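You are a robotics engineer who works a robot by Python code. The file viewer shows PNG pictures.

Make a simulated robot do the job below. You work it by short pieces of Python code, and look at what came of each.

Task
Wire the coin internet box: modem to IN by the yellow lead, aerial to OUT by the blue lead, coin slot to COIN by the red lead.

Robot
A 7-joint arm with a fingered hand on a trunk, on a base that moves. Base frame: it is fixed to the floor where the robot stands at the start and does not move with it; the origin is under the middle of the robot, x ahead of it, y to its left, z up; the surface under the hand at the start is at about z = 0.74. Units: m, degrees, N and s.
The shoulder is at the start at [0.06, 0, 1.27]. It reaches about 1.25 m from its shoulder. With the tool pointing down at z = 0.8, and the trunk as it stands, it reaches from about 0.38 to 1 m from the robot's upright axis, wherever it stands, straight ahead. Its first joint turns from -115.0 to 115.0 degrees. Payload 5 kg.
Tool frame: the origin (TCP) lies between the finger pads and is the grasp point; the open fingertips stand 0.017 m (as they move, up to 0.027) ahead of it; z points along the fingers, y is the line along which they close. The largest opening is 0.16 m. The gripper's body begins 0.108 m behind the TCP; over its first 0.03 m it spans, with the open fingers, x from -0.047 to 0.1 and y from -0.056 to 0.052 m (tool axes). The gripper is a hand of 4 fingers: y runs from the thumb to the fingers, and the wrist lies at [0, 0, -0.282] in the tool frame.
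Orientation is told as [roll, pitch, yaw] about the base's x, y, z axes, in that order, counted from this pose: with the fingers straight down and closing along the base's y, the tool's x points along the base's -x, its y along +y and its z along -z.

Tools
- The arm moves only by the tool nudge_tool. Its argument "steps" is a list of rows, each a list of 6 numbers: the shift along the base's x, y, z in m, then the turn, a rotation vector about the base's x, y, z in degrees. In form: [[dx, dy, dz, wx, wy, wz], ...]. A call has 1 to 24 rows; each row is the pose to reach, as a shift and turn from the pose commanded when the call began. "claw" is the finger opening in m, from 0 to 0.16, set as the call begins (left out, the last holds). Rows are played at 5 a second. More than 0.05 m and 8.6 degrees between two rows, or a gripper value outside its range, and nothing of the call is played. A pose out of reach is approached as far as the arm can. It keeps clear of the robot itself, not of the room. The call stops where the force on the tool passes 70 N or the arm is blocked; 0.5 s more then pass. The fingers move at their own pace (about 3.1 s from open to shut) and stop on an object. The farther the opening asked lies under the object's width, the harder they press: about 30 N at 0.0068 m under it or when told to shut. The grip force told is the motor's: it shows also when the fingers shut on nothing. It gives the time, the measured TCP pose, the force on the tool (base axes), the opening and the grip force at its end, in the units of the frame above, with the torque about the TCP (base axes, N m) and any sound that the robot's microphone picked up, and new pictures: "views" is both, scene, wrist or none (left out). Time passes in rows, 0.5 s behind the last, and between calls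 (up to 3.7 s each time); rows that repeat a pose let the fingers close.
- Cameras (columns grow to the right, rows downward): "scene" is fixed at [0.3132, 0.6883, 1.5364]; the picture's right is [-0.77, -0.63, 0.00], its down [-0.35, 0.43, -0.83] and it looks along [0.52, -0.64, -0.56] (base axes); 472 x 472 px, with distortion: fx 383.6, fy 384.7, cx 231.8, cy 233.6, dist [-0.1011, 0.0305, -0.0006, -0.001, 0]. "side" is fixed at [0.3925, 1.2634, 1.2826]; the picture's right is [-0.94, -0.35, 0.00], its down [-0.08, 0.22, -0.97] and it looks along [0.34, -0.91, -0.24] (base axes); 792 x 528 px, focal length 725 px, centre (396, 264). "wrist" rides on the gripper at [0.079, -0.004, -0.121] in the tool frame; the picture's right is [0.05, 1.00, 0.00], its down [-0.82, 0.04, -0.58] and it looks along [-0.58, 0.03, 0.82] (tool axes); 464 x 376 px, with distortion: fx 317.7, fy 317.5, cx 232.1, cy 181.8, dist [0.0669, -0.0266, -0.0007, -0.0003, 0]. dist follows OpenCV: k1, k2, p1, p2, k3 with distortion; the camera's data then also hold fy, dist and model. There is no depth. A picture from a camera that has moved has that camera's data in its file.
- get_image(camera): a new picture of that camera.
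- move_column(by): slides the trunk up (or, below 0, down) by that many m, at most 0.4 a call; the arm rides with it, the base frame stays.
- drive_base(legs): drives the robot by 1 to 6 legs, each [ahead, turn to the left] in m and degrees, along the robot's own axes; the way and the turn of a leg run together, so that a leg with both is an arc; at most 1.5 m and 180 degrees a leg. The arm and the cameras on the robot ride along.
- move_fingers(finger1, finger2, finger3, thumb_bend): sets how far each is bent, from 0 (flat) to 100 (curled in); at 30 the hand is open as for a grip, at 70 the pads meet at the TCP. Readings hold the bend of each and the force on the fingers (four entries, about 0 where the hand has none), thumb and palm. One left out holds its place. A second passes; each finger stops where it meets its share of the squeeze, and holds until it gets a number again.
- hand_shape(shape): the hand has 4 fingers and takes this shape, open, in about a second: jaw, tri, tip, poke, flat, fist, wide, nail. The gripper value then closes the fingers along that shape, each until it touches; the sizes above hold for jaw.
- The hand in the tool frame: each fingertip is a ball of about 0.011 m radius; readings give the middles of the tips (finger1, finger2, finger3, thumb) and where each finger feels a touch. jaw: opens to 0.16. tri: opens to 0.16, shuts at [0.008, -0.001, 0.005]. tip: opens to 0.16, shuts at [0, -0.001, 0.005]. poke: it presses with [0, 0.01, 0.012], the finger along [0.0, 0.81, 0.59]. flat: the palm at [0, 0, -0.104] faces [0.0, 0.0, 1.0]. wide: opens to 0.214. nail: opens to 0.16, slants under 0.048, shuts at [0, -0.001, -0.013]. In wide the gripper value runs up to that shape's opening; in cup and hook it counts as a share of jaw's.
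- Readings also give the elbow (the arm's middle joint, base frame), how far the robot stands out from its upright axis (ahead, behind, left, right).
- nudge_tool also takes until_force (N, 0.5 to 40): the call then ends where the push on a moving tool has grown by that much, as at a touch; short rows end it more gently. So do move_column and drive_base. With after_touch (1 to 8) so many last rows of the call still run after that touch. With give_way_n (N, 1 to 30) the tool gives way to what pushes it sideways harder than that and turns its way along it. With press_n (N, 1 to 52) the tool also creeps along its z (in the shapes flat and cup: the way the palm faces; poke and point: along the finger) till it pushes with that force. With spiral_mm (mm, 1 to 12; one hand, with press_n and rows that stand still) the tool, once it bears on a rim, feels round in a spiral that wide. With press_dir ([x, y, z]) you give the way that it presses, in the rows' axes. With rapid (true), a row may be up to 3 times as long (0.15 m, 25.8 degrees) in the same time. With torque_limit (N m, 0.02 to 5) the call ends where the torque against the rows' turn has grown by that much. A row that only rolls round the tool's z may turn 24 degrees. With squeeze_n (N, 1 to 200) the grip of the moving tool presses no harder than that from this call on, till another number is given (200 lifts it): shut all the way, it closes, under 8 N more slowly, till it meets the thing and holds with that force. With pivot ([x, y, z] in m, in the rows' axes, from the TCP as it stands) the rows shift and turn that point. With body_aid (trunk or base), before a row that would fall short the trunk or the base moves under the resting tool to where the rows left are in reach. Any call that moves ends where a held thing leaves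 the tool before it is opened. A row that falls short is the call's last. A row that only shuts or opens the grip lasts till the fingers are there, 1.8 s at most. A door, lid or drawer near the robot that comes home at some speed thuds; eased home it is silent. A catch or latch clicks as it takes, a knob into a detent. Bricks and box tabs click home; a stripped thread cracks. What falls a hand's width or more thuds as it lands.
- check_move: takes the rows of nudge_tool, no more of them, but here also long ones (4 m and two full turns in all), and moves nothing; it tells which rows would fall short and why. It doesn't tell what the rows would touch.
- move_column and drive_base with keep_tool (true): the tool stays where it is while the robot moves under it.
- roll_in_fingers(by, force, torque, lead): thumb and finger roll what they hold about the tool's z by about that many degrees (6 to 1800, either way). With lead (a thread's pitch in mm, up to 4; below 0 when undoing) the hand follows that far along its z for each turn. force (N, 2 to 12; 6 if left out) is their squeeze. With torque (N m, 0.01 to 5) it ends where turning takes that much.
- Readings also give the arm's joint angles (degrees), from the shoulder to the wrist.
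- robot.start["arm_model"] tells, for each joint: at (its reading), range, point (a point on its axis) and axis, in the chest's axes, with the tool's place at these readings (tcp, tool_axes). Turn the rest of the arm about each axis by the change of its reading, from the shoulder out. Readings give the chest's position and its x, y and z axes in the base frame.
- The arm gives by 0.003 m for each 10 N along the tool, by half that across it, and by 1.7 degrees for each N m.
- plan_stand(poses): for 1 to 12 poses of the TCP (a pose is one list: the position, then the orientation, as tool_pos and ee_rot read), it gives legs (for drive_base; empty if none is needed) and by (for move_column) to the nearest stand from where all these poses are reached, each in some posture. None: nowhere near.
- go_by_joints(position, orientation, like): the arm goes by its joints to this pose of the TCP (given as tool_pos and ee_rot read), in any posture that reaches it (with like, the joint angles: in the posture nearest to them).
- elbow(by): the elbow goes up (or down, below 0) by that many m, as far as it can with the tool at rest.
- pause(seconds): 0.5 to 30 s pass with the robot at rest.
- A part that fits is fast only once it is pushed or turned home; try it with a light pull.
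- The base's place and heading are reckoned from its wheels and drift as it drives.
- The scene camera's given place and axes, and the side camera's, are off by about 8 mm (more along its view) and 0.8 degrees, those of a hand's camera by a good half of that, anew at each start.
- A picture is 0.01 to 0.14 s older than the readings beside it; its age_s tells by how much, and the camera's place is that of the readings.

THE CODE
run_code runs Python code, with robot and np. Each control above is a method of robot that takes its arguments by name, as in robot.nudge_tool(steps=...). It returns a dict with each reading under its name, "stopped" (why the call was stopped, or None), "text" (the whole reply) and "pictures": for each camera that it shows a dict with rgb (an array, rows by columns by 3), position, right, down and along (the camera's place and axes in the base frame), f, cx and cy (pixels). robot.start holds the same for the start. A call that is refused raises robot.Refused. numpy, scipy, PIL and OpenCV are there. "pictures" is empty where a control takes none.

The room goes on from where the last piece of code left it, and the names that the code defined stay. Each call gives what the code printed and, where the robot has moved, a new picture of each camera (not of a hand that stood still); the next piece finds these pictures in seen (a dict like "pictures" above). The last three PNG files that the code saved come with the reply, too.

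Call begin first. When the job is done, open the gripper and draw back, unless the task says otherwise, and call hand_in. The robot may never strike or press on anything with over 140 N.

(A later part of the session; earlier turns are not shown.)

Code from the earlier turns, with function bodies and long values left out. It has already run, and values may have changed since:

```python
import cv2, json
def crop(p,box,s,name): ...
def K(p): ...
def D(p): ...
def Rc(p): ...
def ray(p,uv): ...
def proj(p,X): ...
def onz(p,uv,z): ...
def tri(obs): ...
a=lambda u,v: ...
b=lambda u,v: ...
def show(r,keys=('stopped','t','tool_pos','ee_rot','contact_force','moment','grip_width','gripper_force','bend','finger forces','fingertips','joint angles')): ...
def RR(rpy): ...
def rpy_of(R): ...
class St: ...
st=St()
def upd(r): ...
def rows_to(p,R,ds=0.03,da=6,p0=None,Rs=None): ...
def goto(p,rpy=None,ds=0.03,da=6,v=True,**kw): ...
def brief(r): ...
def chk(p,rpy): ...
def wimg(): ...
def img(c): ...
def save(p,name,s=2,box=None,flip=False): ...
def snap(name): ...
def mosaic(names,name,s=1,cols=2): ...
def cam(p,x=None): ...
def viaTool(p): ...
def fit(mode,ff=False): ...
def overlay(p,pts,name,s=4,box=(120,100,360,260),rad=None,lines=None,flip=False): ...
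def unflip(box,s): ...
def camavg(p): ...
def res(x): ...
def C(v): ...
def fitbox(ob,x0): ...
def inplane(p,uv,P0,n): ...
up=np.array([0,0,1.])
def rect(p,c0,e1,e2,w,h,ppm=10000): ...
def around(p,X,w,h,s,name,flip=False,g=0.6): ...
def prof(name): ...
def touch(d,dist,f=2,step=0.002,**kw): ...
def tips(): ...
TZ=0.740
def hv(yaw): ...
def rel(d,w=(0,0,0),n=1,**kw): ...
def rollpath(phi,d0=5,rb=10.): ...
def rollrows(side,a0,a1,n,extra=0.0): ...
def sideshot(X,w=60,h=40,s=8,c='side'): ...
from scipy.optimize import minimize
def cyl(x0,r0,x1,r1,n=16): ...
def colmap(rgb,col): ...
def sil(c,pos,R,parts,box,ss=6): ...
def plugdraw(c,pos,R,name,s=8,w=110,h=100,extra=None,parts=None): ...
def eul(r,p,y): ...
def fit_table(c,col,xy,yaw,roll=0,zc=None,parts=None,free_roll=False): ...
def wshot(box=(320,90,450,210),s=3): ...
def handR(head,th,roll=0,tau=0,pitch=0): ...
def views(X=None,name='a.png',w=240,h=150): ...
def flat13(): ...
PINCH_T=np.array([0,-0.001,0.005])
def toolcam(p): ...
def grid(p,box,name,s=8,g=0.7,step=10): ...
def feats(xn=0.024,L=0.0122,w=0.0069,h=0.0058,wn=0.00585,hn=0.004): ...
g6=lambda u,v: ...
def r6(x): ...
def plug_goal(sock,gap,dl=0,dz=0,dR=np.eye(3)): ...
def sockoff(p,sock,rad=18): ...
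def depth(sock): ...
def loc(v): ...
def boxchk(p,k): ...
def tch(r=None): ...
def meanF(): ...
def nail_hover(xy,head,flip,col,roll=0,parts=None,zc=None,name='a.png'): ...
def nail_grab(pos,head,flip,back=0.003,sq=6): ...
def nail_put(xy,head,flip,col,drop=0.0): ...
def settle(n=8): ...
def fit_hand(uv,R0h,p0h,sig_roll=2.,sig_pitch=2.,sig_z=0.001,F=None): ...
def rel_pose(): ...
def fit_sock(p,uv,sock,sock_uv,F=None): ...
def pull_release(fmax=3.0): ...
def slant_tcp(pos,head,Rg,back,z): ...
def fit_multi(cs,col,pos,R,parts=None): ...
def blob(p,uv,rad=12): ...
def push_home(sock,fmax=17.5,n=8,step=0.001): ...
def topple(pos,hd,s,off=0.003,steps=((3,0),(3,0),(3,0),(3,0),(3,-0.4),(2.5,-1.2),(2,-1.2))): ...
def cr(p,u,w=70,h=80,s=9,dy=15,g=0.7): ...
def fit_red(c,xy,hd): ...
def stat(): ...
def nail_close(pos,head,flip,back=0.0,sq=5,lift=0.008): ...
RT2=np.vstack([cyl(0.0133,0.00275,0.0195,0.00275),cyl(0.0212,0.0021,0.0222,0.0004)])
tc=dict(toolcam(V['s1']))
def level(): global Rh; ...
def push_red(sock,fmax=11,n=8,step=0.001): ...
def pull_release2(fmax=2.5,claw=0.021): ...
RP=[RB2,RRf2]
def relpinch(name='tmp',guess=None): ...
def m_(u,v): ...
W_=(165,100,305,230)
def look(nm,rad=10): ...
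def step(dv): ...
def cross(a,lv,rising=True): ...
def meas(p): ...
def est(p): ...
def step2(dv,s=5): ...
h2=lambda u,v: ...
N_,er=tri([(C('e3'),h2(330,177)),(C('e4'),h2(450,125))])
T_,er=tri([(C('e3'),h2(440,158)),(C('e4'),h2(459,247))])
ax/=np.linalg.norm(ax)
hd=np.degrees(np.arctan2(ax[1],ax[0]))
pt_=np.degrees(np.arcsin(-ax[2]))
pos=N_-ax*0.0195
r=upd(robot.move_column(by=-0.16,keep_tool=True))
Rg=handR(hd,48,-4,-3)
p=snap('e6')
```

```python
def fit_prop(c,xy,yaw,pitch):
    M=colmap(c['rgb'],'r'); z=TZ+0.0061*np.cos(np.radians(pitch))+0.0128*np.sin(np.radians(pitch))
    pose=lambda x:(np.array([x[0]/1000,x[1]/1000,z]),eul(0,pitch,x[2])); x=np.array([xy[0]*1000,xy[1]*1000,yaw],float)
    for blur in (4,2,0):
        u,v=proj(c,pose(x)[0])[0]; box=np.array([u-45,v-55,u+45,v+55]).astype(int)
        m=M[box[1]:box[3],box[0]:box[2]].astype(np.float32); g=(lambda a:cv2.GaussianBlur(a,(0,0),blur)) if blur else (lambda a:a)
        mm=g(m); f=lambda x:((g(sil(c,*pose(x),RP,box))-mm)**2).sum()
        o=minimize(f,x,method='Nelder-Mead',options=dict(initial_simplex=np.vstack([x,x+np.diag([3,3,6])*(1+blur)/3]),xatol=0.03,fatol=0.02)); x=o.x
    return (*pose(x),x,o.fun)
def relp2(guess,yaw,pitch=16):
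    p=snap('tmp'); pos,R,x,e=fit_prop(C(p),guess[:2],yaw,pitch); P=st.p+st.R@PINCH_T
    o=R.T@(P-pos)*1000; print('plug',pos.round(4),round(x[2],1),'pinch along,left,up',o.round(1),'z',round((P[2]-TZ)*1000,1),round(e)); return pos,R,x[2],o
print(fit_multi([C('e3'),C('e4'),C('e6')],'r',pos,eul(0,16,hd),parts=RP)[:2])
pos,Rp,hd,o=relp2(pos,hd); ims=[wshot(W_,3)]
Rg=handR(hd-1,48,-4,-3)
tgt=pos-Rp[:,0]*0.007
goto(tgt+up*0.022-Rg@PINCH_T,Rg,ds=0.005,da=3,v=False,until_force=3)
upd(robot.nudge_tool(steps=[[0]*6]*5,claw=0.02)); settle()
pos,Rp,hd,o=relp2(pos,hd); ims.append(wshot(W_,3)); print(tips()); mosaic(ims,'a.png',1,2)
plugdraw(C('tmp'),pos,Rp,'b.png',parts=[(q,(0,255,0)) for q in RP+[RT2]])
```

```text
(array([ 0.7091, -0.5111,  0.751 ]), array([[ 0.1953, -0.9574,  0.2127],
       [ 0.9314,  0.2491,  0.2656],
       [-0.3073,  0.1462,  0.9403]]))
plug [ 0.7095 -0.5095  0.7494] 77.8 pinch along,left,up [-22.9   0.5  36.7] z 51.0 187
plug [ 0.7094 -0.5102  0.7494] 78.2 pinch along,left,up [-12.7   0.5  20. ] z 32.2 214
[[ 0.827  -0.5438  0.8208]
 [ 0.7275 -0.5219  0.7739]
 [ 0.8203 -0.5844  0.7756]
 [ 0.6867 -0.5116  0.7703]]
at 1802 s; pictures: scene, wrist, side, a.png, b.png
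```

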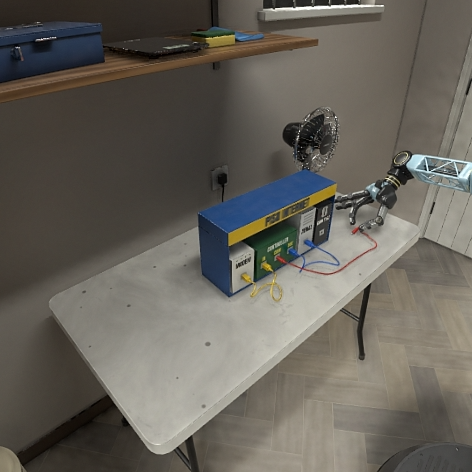

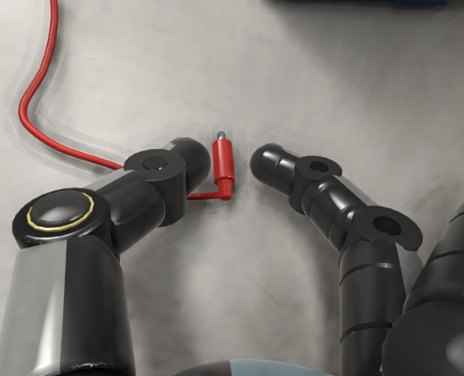

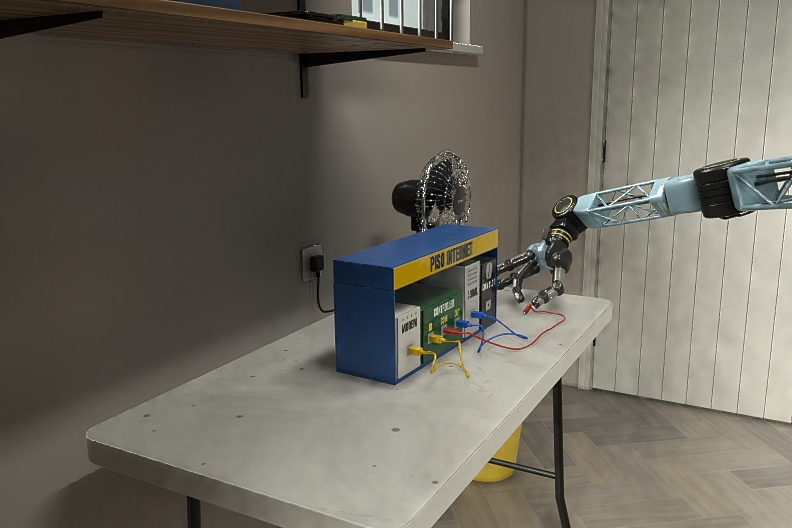

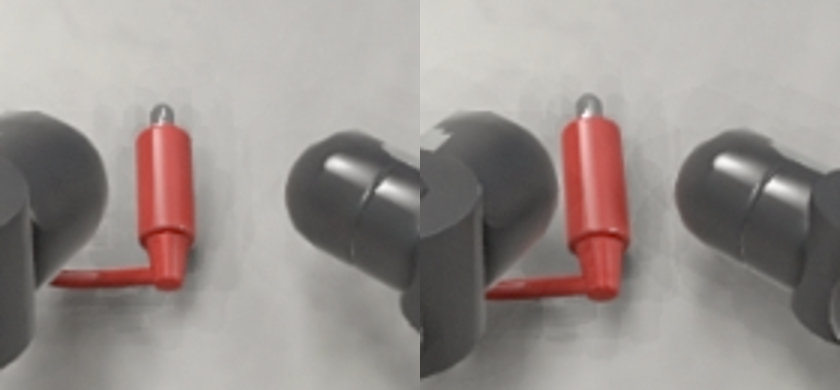

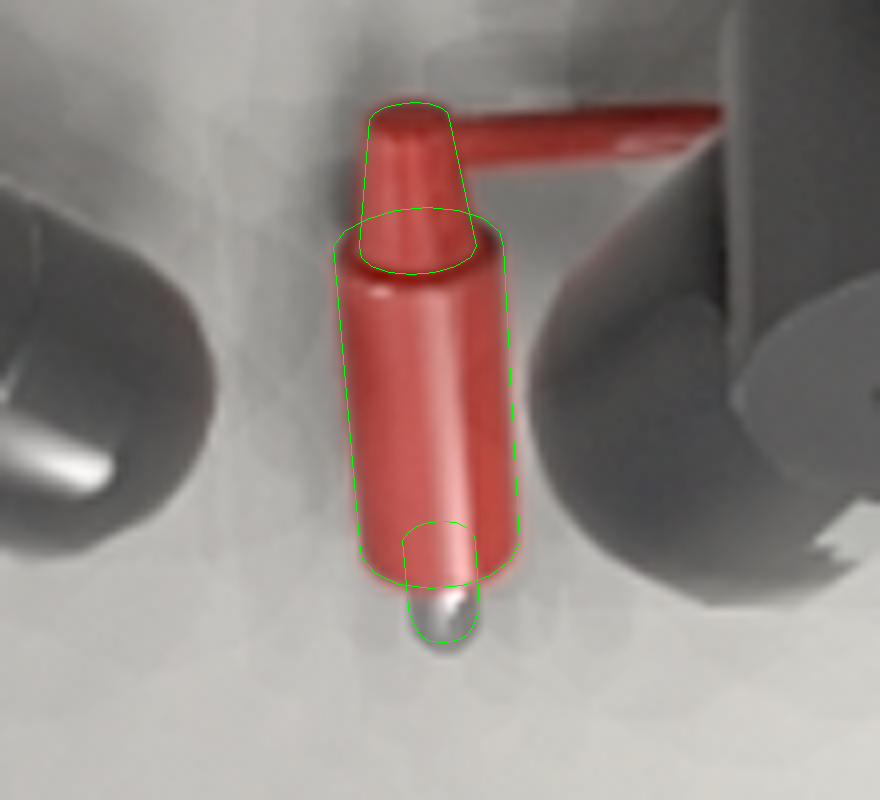

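```python
Rg=handR(hd-1,48,-2,-3)
tgt=pos-Rp[:,0]*0.0068; print(tgt)
goto(tgt+up*0.010-Rg@PINCH_T,Rg,ds=0.004,da=2,v=False,until_force=3)
pos,Rp,hd,o=relp2(pos,hd,17); ims=[wshot(W_,3)]
e_=(pos-Rp[:,0]*0.0068)-(st.p+st.R@PINCH_T); e_[2]=0; print(e_*1000)
rel(e_*0.7-up*0.003,n=3)
r=touch([0,0,-1],0.012,2.5,0.001); stat(); print(tips())
pos,Rp,hd,o=relp2(pos,hd,17); ims.append(wshot(W_,3)); mosaic(ims,'a.png',1,2)
mosaic([sideshot(pos,70,50,10),sideshot(pos,70,50,10,'scene')],'b.png',1,2)
```

```text
[ 0.7081 -0.5166  0.7513]
plug [ 0.709  -0.5102  0.7496] 77.8 pinch along,left,up [-11.2  -1.8   9.8] z 22.2 211
[-1.5065  1.7281  0.    ]
1805.9 stopped in row 5: the force on the tool changed by as much as was asked; the commanded pose now lies on the row's line, as far along as the tool got [ 0.707 -0.52   0.761] 0.0188 [0.0, 0.0, 0.0, 0.0, 1.4, 0.0] touch: [-, -, -, [-0.0082, -0.0266, 0.0192]]
[[ 0.8279 -0.5431  0.8034]
 [ 0.7273 -0.5211  0.759 ]
 [ 0.8203 -0.5832  0.7579]
 [ 0.6864 -0.5109  0.7565]]
plug [ 0.7094 -0.5104  0.7496] 78.1 pinch along,left,up [-8.2  1.   6.2] z 17.9 268
at 1806 s; pictures: scene, wrist, side, a.png, b.png
```

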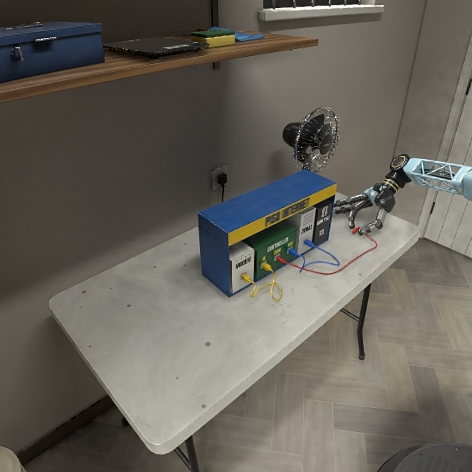

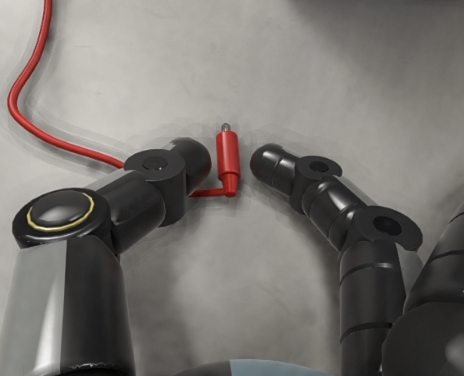

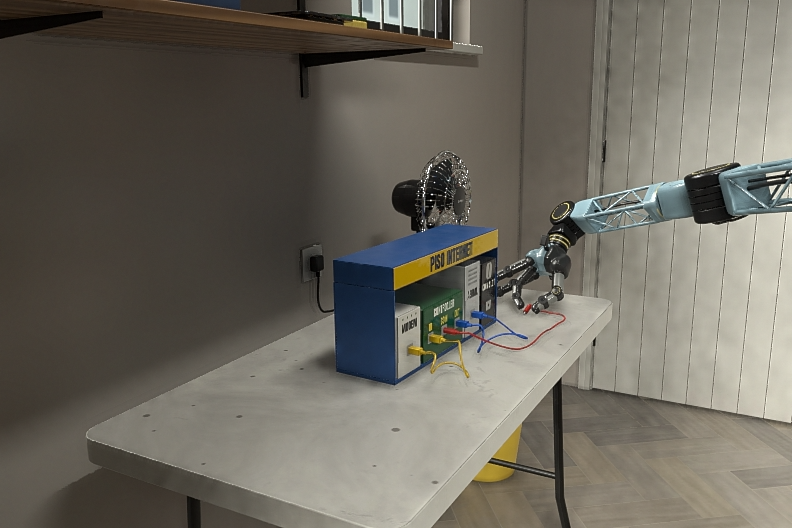

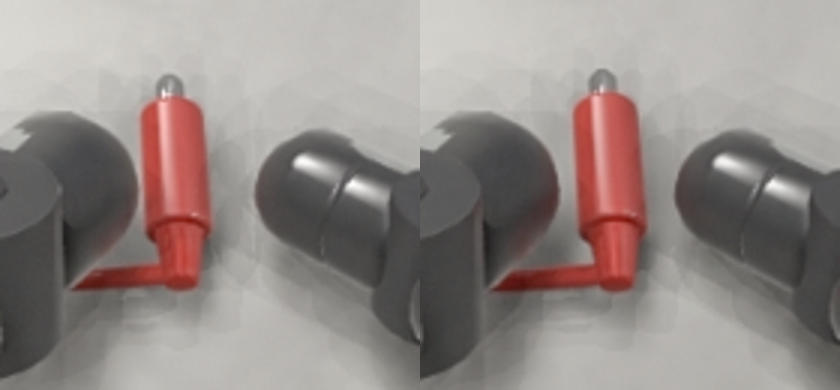

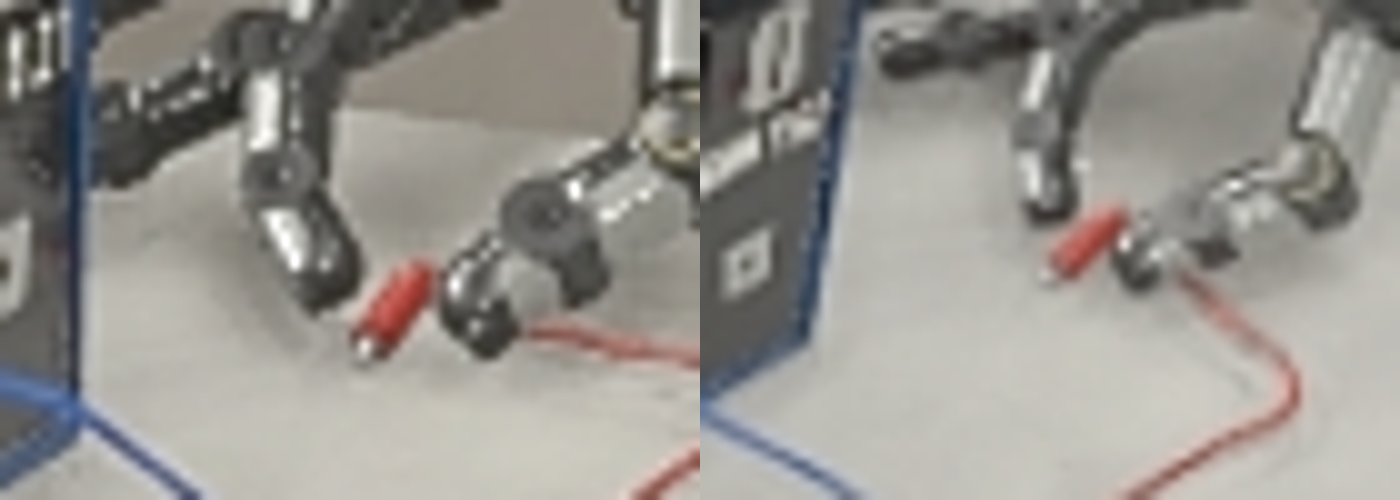

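```python
rel(up*0.02,n=4); rel(up*0.045-hv(hd)*0.01,n=4)
print(st.r['fingertips'],st.r['bend'])
upd(robot.move_fingers(finger3=100)); settle(); print(st.r['fingertips'],st.r['bend'],st.r['finger forces'],st.r['shape']); print(tch())
r=upd(robot.move_column(by=-0.10,keep_tool=True)); brief(r)
p=snap('tmp')
mosaic([sideshot(st.p+[0.03,0,0.02],110,90,7),sideshot(st.p+[0.03,0,0.02],110,90,7,'scene')],'b.png',1,2)
```

```text
[[0.0306, 0.1256, -0.0149], [-0.0001, 0.0197, 0.0054], [-0.0305, 0.1254, -0.0149], [-0.0002, -0.0225, 0.0043]] [1.0, 65.0, 1.0, 65.0]
[[0.0306, 0.1256, -0.0149], [-0.0001, 0.0197, 0.0054], [-0.0297, -0.0252, -0.0518], [-0.0002, -0.0225, 0.0043]] [1.0, 65.0, 100.0, 65.0] [0.0, 0.0, 0.0, 0.1, 0.0, 0.0] fingers
['mean force: [0.08, -0.11, 0.22]']
stopped: None | t: 1818.8 | tool_pos: [0.7057, -0.5285, 0.8242] | ee_rot: [6.4, 48.1, -100.3] | contact_force: [-0.4, 0.5, 0.2] | grip_width: 0.1371 | gripper_force: 0.0 | joint angles: [70.7, 89.1, 77.6, 40.8, -32.8, 93.7, -19.1] | elbow: [0.2641, -0.4551, 1.0651]
at 1819 s; pictures: scene, wrist, side, b.png
```

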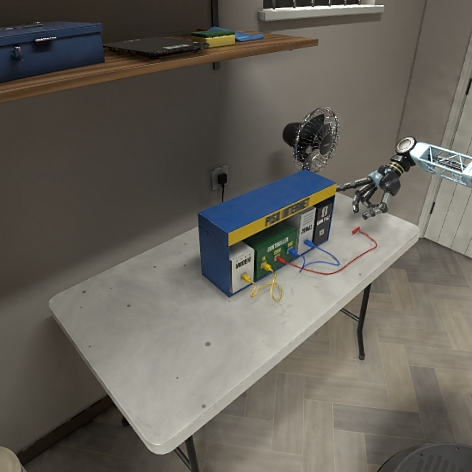

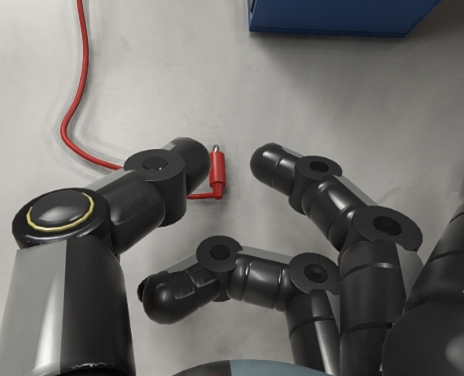

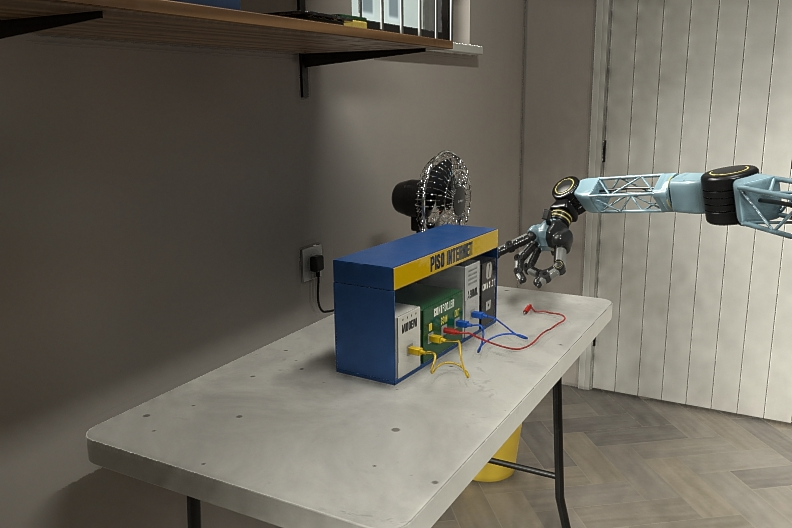

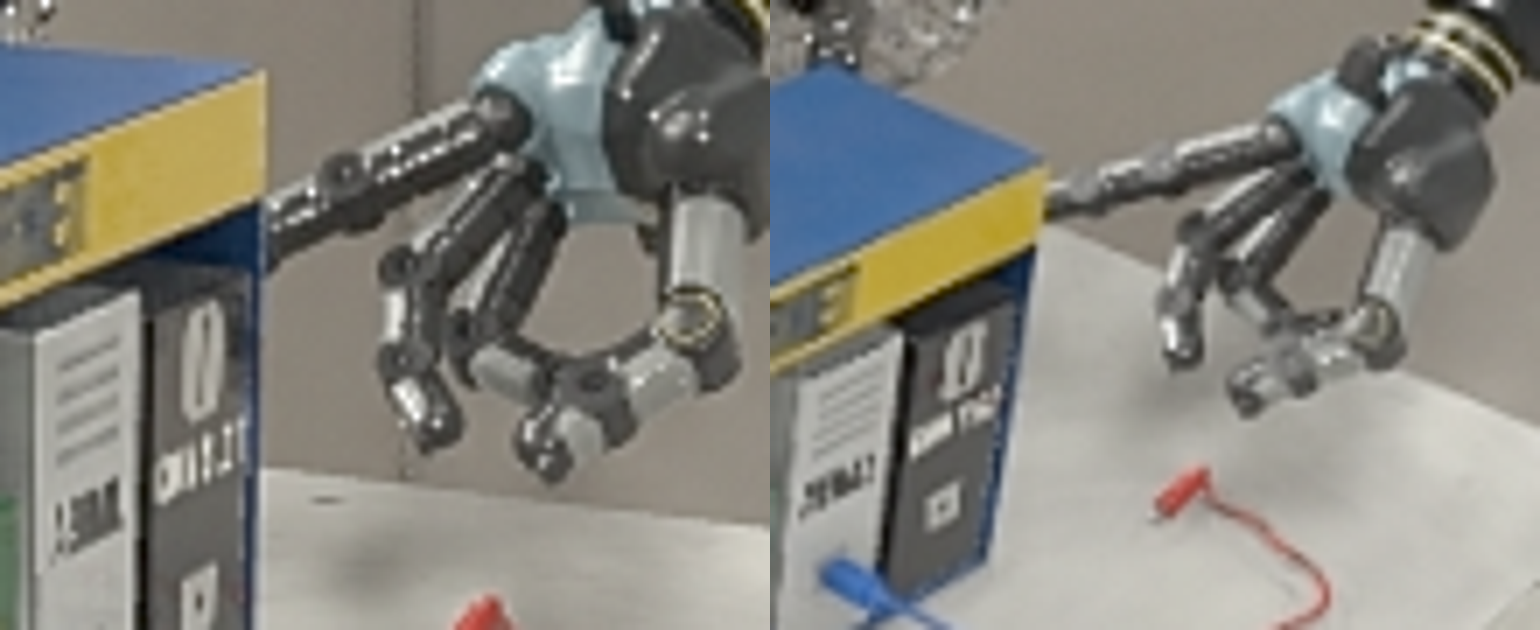

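```python
for nm,uv in (('DIP',(218,251)),('PIP',(314,271))):
    X=inplane(tc,uv,np.array([-0.019,0,0]),np.array([1.,0,0])); print(nm,X.round(4))
Rg=handR(hd-1,48,8,-3)
tgt=pos-Rp[:,0]*0.0078
goto(tgt+up*0.035-Rg@PINCH_T,Rg,ds=0.008,da=3,v=False,until_force=3)
goto(tgt+up*0.014-Rg@PINCH_T,Rg,ds=0.005,da=3,v=False,until_force=3)
pos,Rp,hd,o=relp2(pos,hd,17); ims=[wshot(W_,3)]
e_=(pos-Rp[:,0]*0.0078)-(st.p+st.R@PINCH_T); e_[2]=0; print(e_*1000)
rel(e_*0.7-up*0.005,n=3)
r=touch([0,0,-1],0.012,2.5,0.001); stat(); print(tips())
pos,Rp,hd,o=relp2(pos,hd,17); ims.append(wshot(W_,3)); mosaic(ims,'a.png',1,2); print('tips in plug frame',((tips()[[1,3]]-pos)@Rp*1000).round(1))
mosaic([sideshot(pos,70,50,10),sideshot(pos,70,50,10,'scene')],'b.png',1,2)
```

```text
DIP [-0.019  -0.0053 -0.0357]
PIP [-0.019   0.0353 -0.0449]
plug [ 0.7098 -0.5094  0.7496] 78.0 pinch along,left,up [-15.8  -1.1  24.4] z 37.6 220
[-0.9989  0.7756  0.    ]
1826.6 None [ 0.708 -0.521  0.766] 0.1371 [0.0, 0.0, 0.0, 0.0, 0.0, 0.1] ]
[[ 0.8342 -0.5451  0.7852]
 [ 0.7274 -0.5221  0.76  ]
 [ 0.6697 -0.571   0.7811]
 [ 0.6867 -0.512   0.765 ]]
plug [ 0.7092 -0.51    0.7496] 78.1 pinch along,left,up [-10.6   0.3  10.1] z 22.4 222
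tips in plug frame [[-10.7 -20.2   7.5]
 [-10.8  21.7  12.7]]
at 1827 s; pictures: scene, wrist, side, a.png, b.png
```

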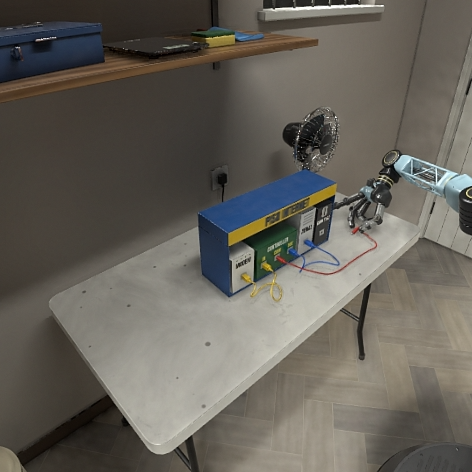

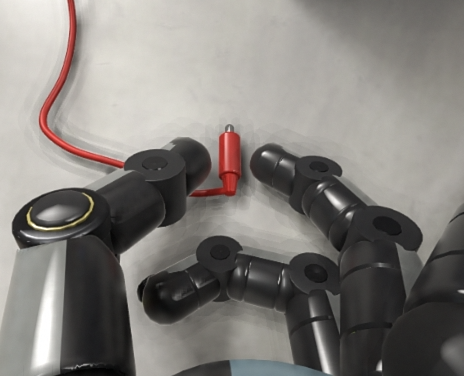

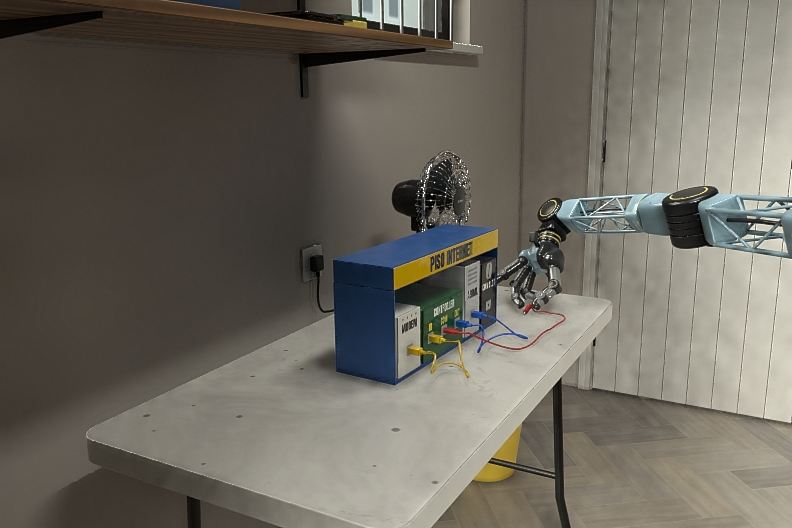

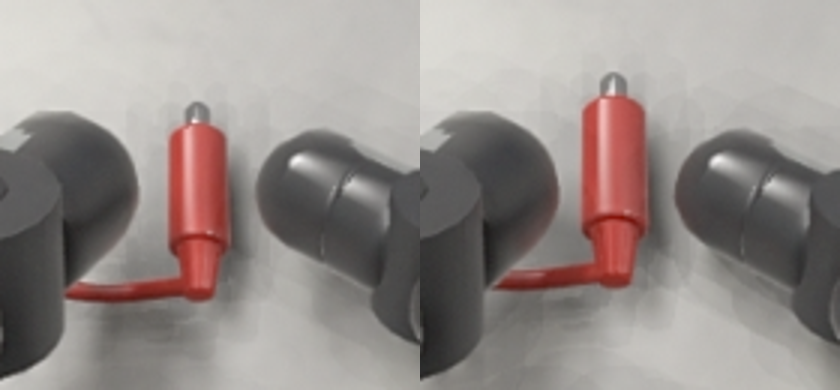

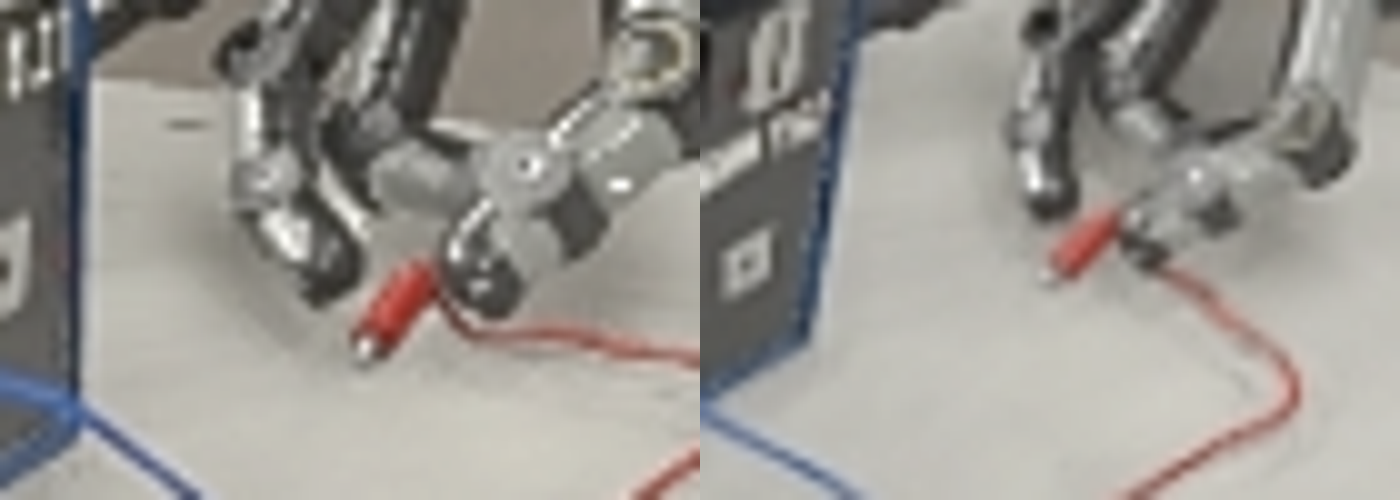

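```python
ims=[]
r=touch([0,0,-1],0.013,3,0.001); stat(); print(tips(),meanF(),st.r['moment'],st.r['ee_rot'],rpy_of(Rg))
pos,Rp,hd,o=relp2(pos,hd,17); ims.append(wshot(W_,4)); mosaic(ims,'a.png',1,1); print('tips in plug frame',((tips()[[1,3]]-pos)@Rp*1000).round(1))
mosaic([sideshot(pos,70,50,10),sideshot(pos,70,50,10,'scene')],'b.png',1,2)
```

```text
1829.4 stopped in row 9: the force on the tool changed by as much as was asked; the commanded pose now lies on the row's line, as far along as the tool got [ 0.708 -0.521  0.758] 0.1371 [0.0, 1.7, 0.0, 0.0, 0.0, 0.0] touch: [-, [-0.0053, 0.0179, 0.0187], -, -]
[[ 0.8339 -0.5455  0.7776]
 [ 0.7271 -0.5226  0.7525]
 [ 0.6695 -0.5716  0.7735]
 [ 0.6864 -0.5126  0.7575]] [-0.05  0.09  1.54] [0.0, -0.03, -0.02] [-8.9, 47.5, -111.6] [  -8.8617   47.3844 -111.7174]
plug [ 0.7093 -0.5104  0.7496] 78.1 pinch along,left,up [-9.4  1.3  2.8] z 15.0 237
tips in plug frame [[ -9.5 -19.3   0.1]
 [ -9.7  22.6   5.4]]
at 1830 s; pictures: scene, wrist, side, a.png, b.png
```

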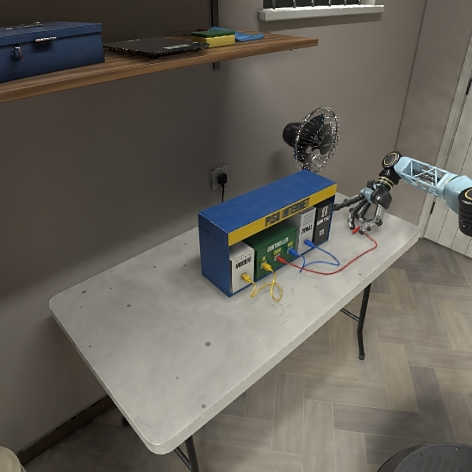

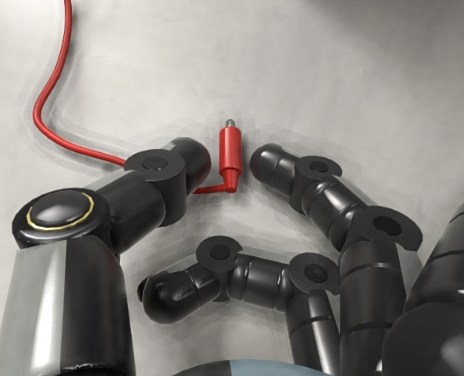

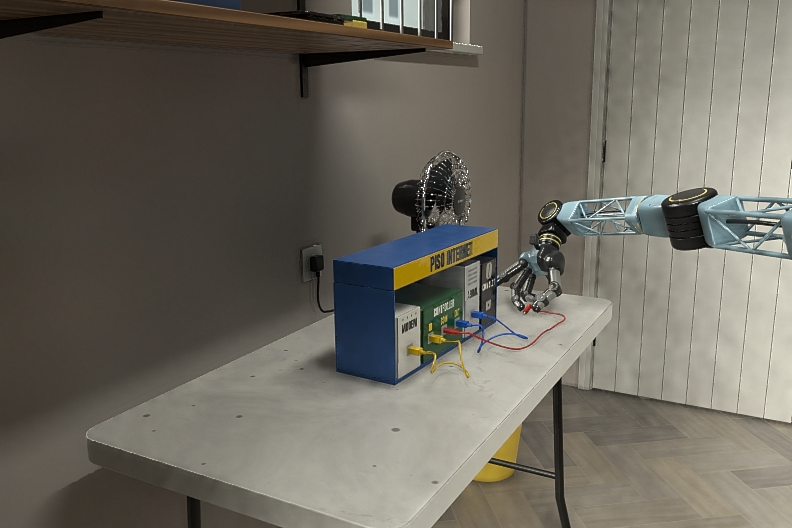

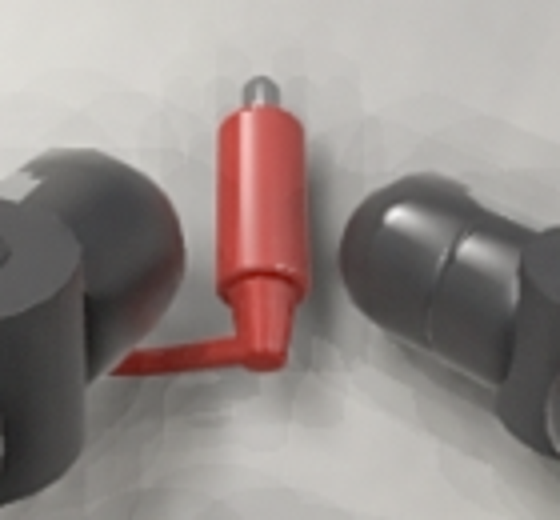

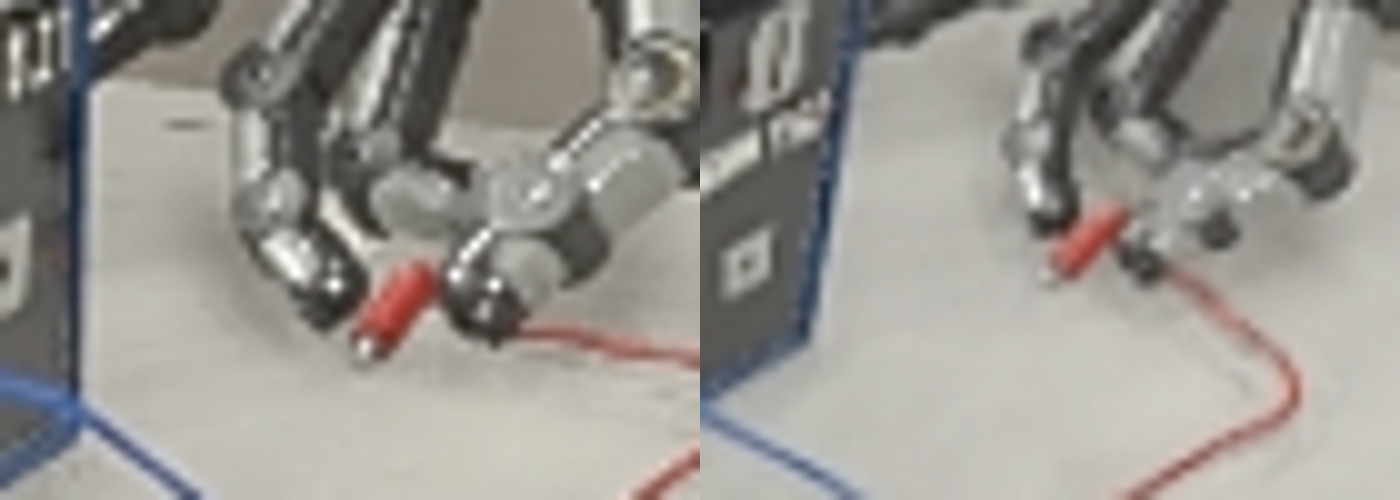

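```python
rel(up*0.0012+hv(hd)*0.0016-hv(hd+90)*0.0011,n=2,squeeze_n=16)
upd(robot.move_fingers(finger2=66,thumb_bend=66)); print(st.r['fingertips'],st.r['bend'])
r=touch([0,0,-1],0.005,3.5,0.0007); stat(); print(tips()[[1,3]],meanF())
pos,Rp,hd,o=relp2(pos,hd,17); print('tips in plug frame',((tips()[[1,3]]-pos)@Rp*1000).round(1))
mosaic([wshot(W_,5)],'a.png',1,1)
```

```text
[[0.0306, 0.1256, -0.0149], [0.0002, 0.0189, 0.0056], [-0.0297, -0.0252, -0.0518], [-0.0001, -0.0204, 0.0039]] [1.0, 66.0, 100.0, 66.0]
1834.1 stopped in row 8: the force on the tool changed by as much as was asked; the commanded pose now lies on the row's line, as far along as the tool got [ 0.71  -0.521  0.758] 0.1349 [0.0, 2.9, 0.0, 0.0, 0.0, 0.0] touch: [-, [-0.0062, 0.016, 0.0186], -, -]
[[ 0.7279 -0.5201  0.7534]
 [ 0.6904 -0.5127  0.758 ]] [-0.86  0.17  2.99]
plug [ 0.7094 -0.5098  0.7496] 77.8 pinch along,left,up [-8.  -1.4  3.3] z 15.1 221
tips in plug frame [[ -7.5 -21.5   0.6]
 [ -8.8  17.8   5.9]]
at 1835 s; pictures: scene, wrist, side, a.png
```

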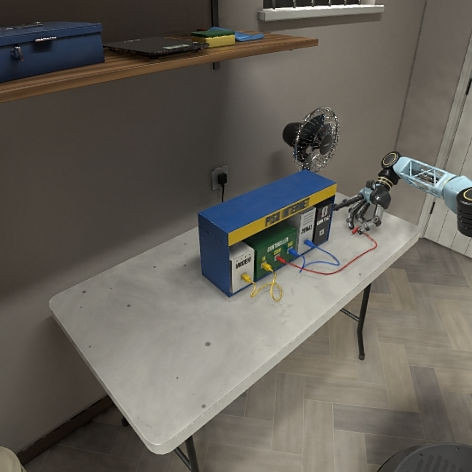

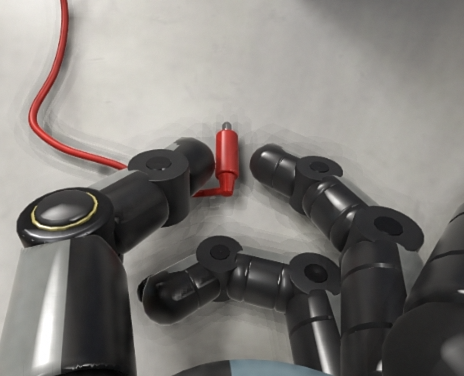

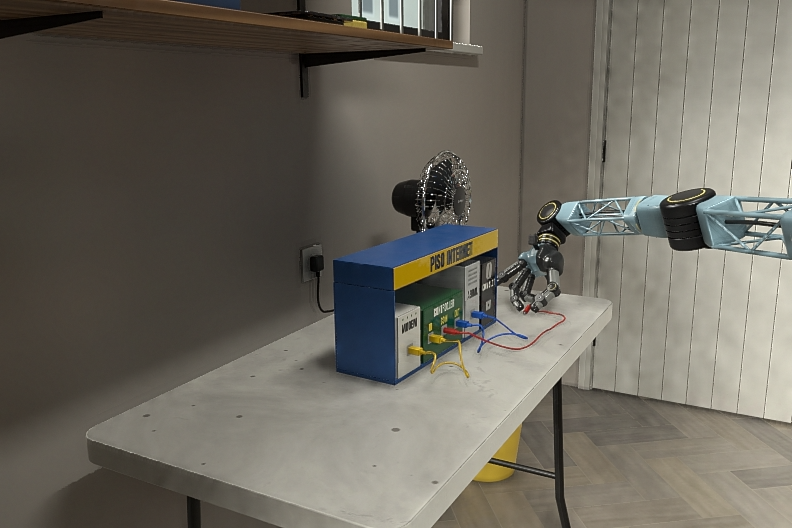

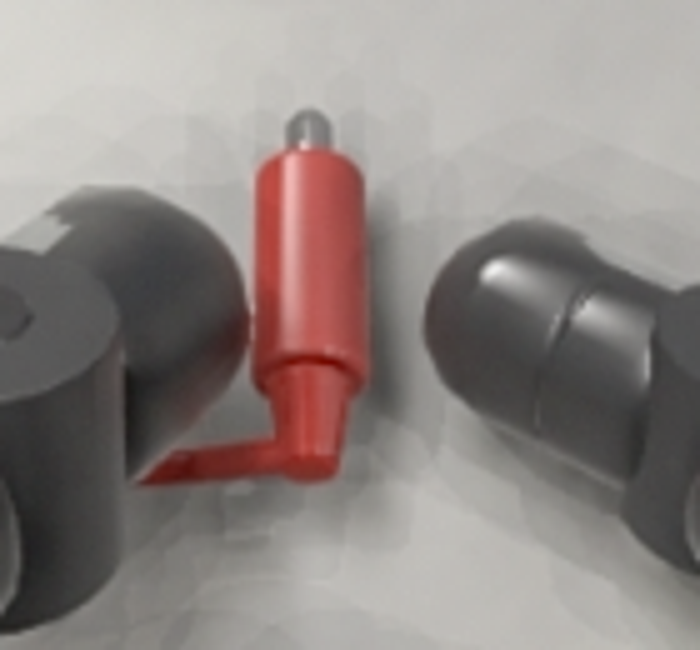

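```python
ims=[]
upd(robot.move_fingers(finger2=68)); print(st.r['fingertips'],st.r['bend'],st.r['finger forces']); ims.append(wshot(W_,4))
r=touch([0,0,-1],0.003,2.5,0.0005); stat(); print(tips()[[1,3]],meanF())
pos,Rp,hd,o=relp2(pos,hd,17); print('tips in plug frame',((tips()[[1,3]]-pos)@Rp*1000).round(1)); ims.append(wshot(W_,4))
mosaic(ims,'a.png',1,2)
```

```text
[[0.0306, 0.1256, -0.0149], [-0.0001, 0.0156, 0.0058], [-0.0297, -0.0252, -0.0518], [0.0, -0.02, 0.0043]] [1.0, 67.0, 100.0, 66.0] [0.0, 1.2, 0.1, 0.0, 0.0, 0.0]
1838.1 stopped in row 6: the force on the tool changed by as much as was asked; the commanded pose now lies on the row's line, as far along as the tool got [ 0.71  -0.521  0.759] 0.1345 [0.0, 3.5, 0.0, 0.1, 0.3, 0.0] touch: [-, [-0.006, 0.0094, 0.0182], -, [-0.0028, -0.0089, 0.006]]
[[ 0.7231 -0.5187  0.7526]
 [ 0.6912 -0.5128  0.758 ]] [-0.01  0.02  2.4 ]
plug [ 0.7083 -0.5113  0.7496] 74.8 pinch along,left,up [-6.  -2.2  3.2] z 14.4 201
tips in plug frame [[ -5.1 -16.4   1.7]
 [ -7.3  17.4   6.2]]
at 1840 s; pictures: scene, wrist, side, a.png
```

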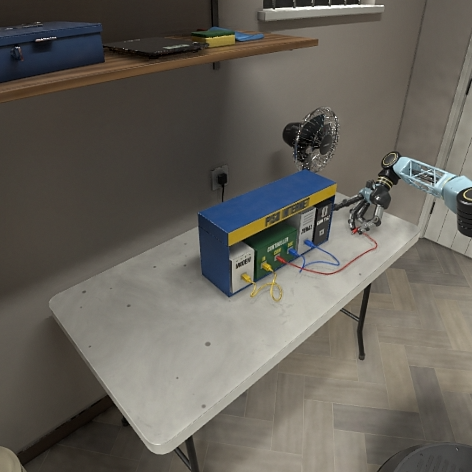

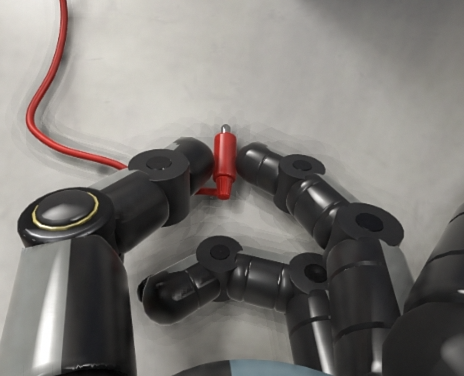

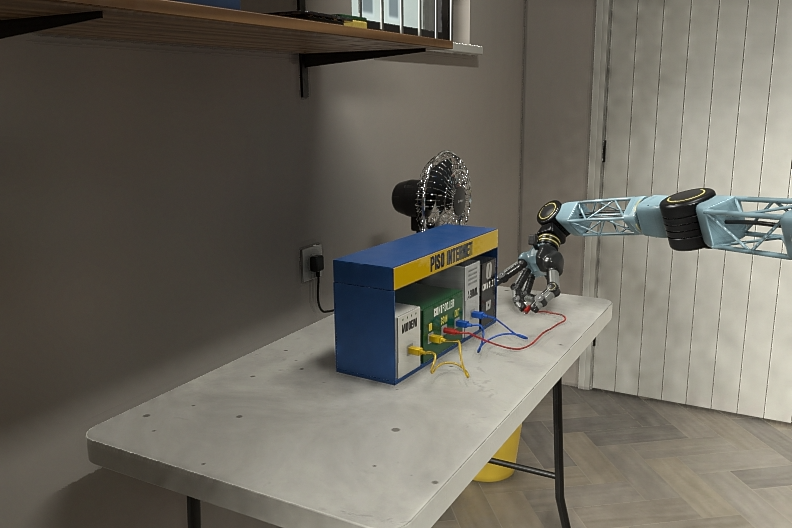

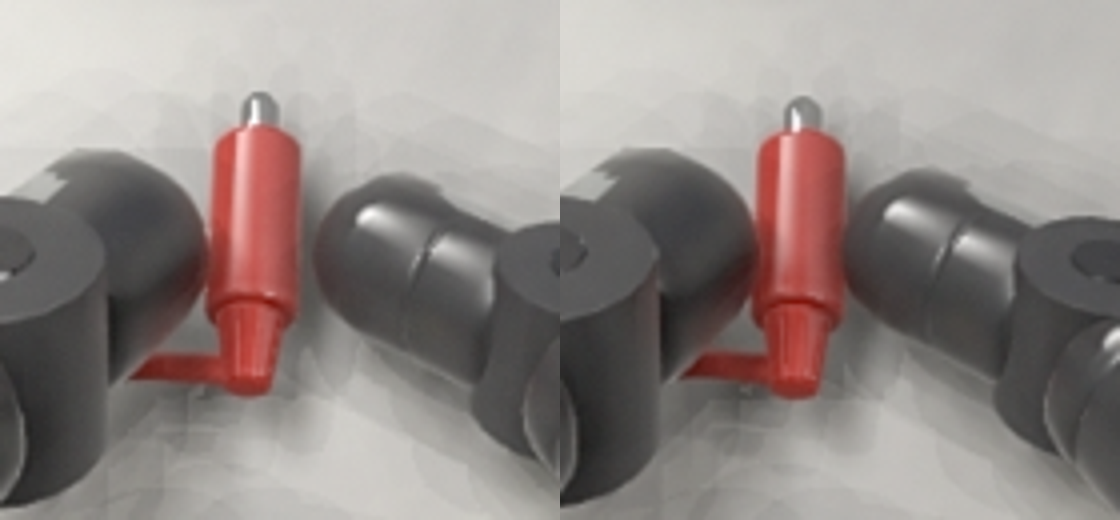

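```python
ims=[]
f2=tips()[1]
upd(robot.nudge_tool(steps=[list(np.r_[[0,0,0],hv(hd)*(-2.3*(i+1)/3)]) for i in range(3)],pivot=list(f2-st.p)))
print(tips()[[1,3]],meanF()); stat(); ims.append(wshot(W_,3))
upd(robot.move_fingers(finger2=74,thumb_bend=72)); stat(); print(st.r['fingertips'],st.r['bend']); ims.append(wshot(W_,3)); Rclose=st.R.copy(); Pclose=st.p.copy()
r=rel([0,0,0.010],n=4); stat(); upd(robot.pause(seconds=1)); stat(); print(st.r['fingertips'],st.r['bend']); ims.append(wshot(W_,3))
mosaic(ims,'a.png',1,3)
```

```text
[[ 0.7232 -0.5185  0.7522]
 [ 0.6898 -0.5114  0.7565]] [0.1  0.15 2.46]
1841.3 None [ 0.709 -0.52   0.757] 0.1351 [0.1, 0.9, 0.0, 0.1, 1.4, 0.0] touch: [-, [-0.0058, 0.0145, 0.0184], -, [-0.0066, -0.023, 0.0188]]
1842.6 None [ 0.709 -0.52   0.757] 0.1242 [0.0, 13.1, 0.1, 0.1, 9.6, 0.0] touch: [-, [-0.0031, 0.0123, 0.0083], -, [-0.0024, -0.0003, 0.0052]]
[[0.0306, 0.1256, -0.0149], [0.0004, 0.0185, 0.0056], [-0.0297, -0.0252, -0.0518], [-0.0001, -0.0097, 0.0043]] [1.0, 66.0, 100.0, 70.0]
1844.1 None [ 0.709 -0.52   0.768] 0.1242 [0.0, 8.6, 0.0, 0.0, 7.8, 0.1] touch: [-, [-0.0018, 0.011, 0.0056], -, [-0.0031, -0.0016, 0.005]]
1845.1 None [ 0.709 -0.52   0.768] 0.1242 [0.0, 8.7, 0.0, 0.0, 7.9, 0.0] touch: [-, [-0.002, 0.0106, 0.0057], -, [-0.0026, -0.0011, 0.0047]]
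[[0.0306, 0.1256, -0.0149], [0.0004, 0.0185, 0.0056], [-0.0297, -0.0252, -0.0518], [-0.0001, -0.0095, 0.0021]] [1.0, 66.0, 100.0, 70.0]
at 1845 s; pictures: scene, wrist, side, a.png
```

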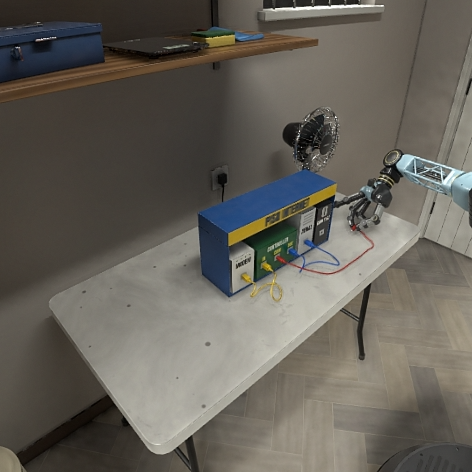

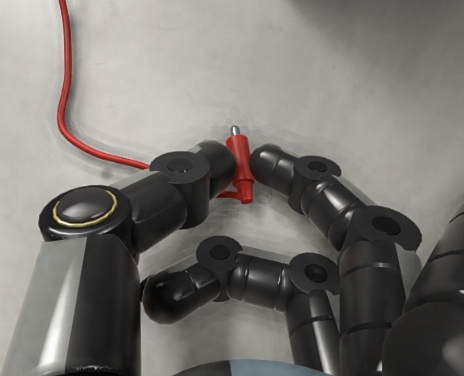

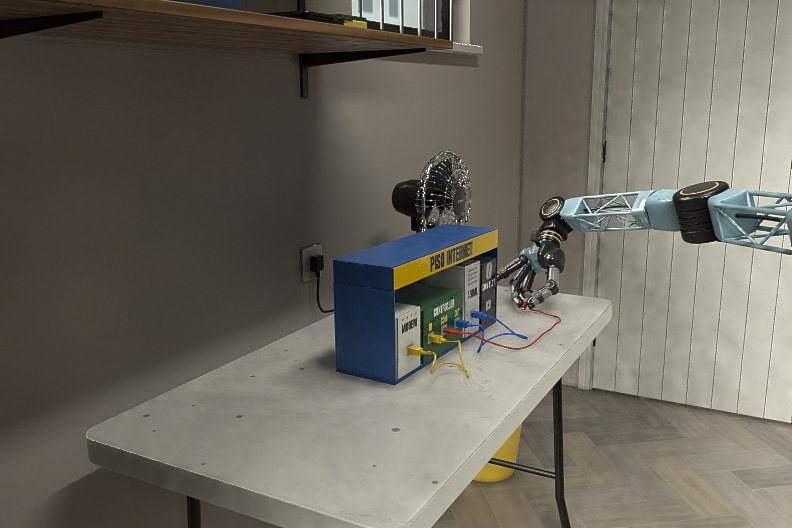

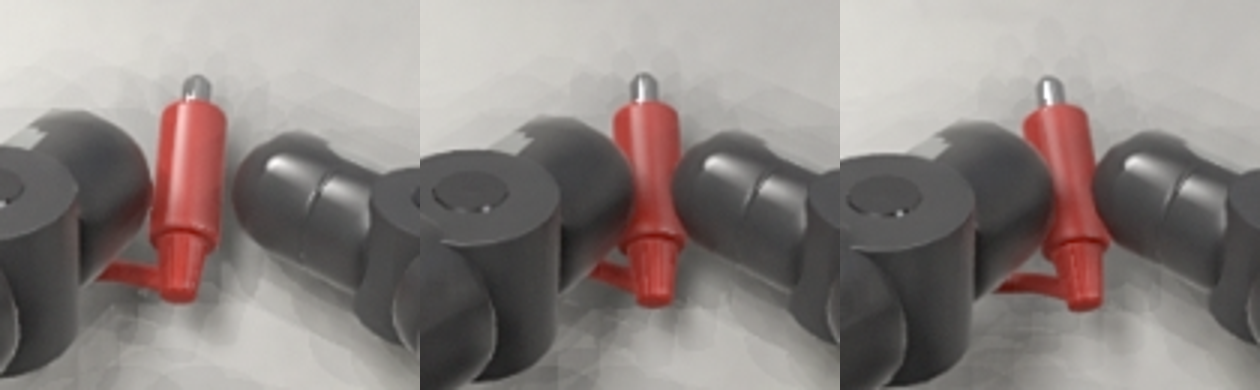

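```python
def grip(n=3):
    FT=[];TT=[];FF=[]
    for i in range(n):
        upd(robot.pause(seconds=0.5)); FT.append(st.r['fingertips']); FF.append(st.r['finger forces'])
        if st.r['touch'][1] is not None and st.r['touch'][3] is not None and not isinstance(st.r['touch'][1],str) and not isinstance(st.r['touch'][3],str): TT.append([st.r['touch'][1],st.r['touch'][3]])
    FT=np.mean(FT,0); T=np.mean(TT,0) if TT else np.zeros((2,3))
    print('sep',round(np.linalg.norm(FT[1]-FT[3])*1000,1),'tips',(FT[[1,3]]*1000).round(1).tolist(),'touch',(T*1000).round(1).tolist(),'F',np.mean(FF,0).round(1)[[1,4]],st.r['bend'],'ext',np.round(st.r['mean force'],1)); return FT,T
print(st.r['touch'])
upd(robot.nudge_tool(steps=[[0]*6]*3,squeeze_n=7)); grip(2)
upd(robot.move_fingers(finger2=74,thumb_bend=72)); grip(2)
p=snap('h1'); G=grid(p,(195,110,280,215),'b.png',9)
```

```text
[None, [-0.002, 0.0106, 0.0057], None, [-0.0026, -0.0011, 0.0047]]
sep 29.5 tips [[0.2, 18.3, 6.1], [-0.4, -11.1, 3.6]] touch [[-2.8, 10.0, 6.0], [-2.9, -2.2, 6.0]] F [4.8 4.6] [1.0, 67.0, 100.0, 70.0] ext [-0.2  0.3 -0.1]
sep 30.0 tips [[-0.1, 20.1, 5.6], [0.0, -9.8, 2.8]] touch [[-2.3, 12.1, 5.8], [-3.3, -0.2, 5.8]] F [5.  4.5] [1.0, 65.0, 100.0, 72.0] ext [-0.1  0.4 -0.5]
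at 1849 s; pictures: scene, wrist, side, b.png
```

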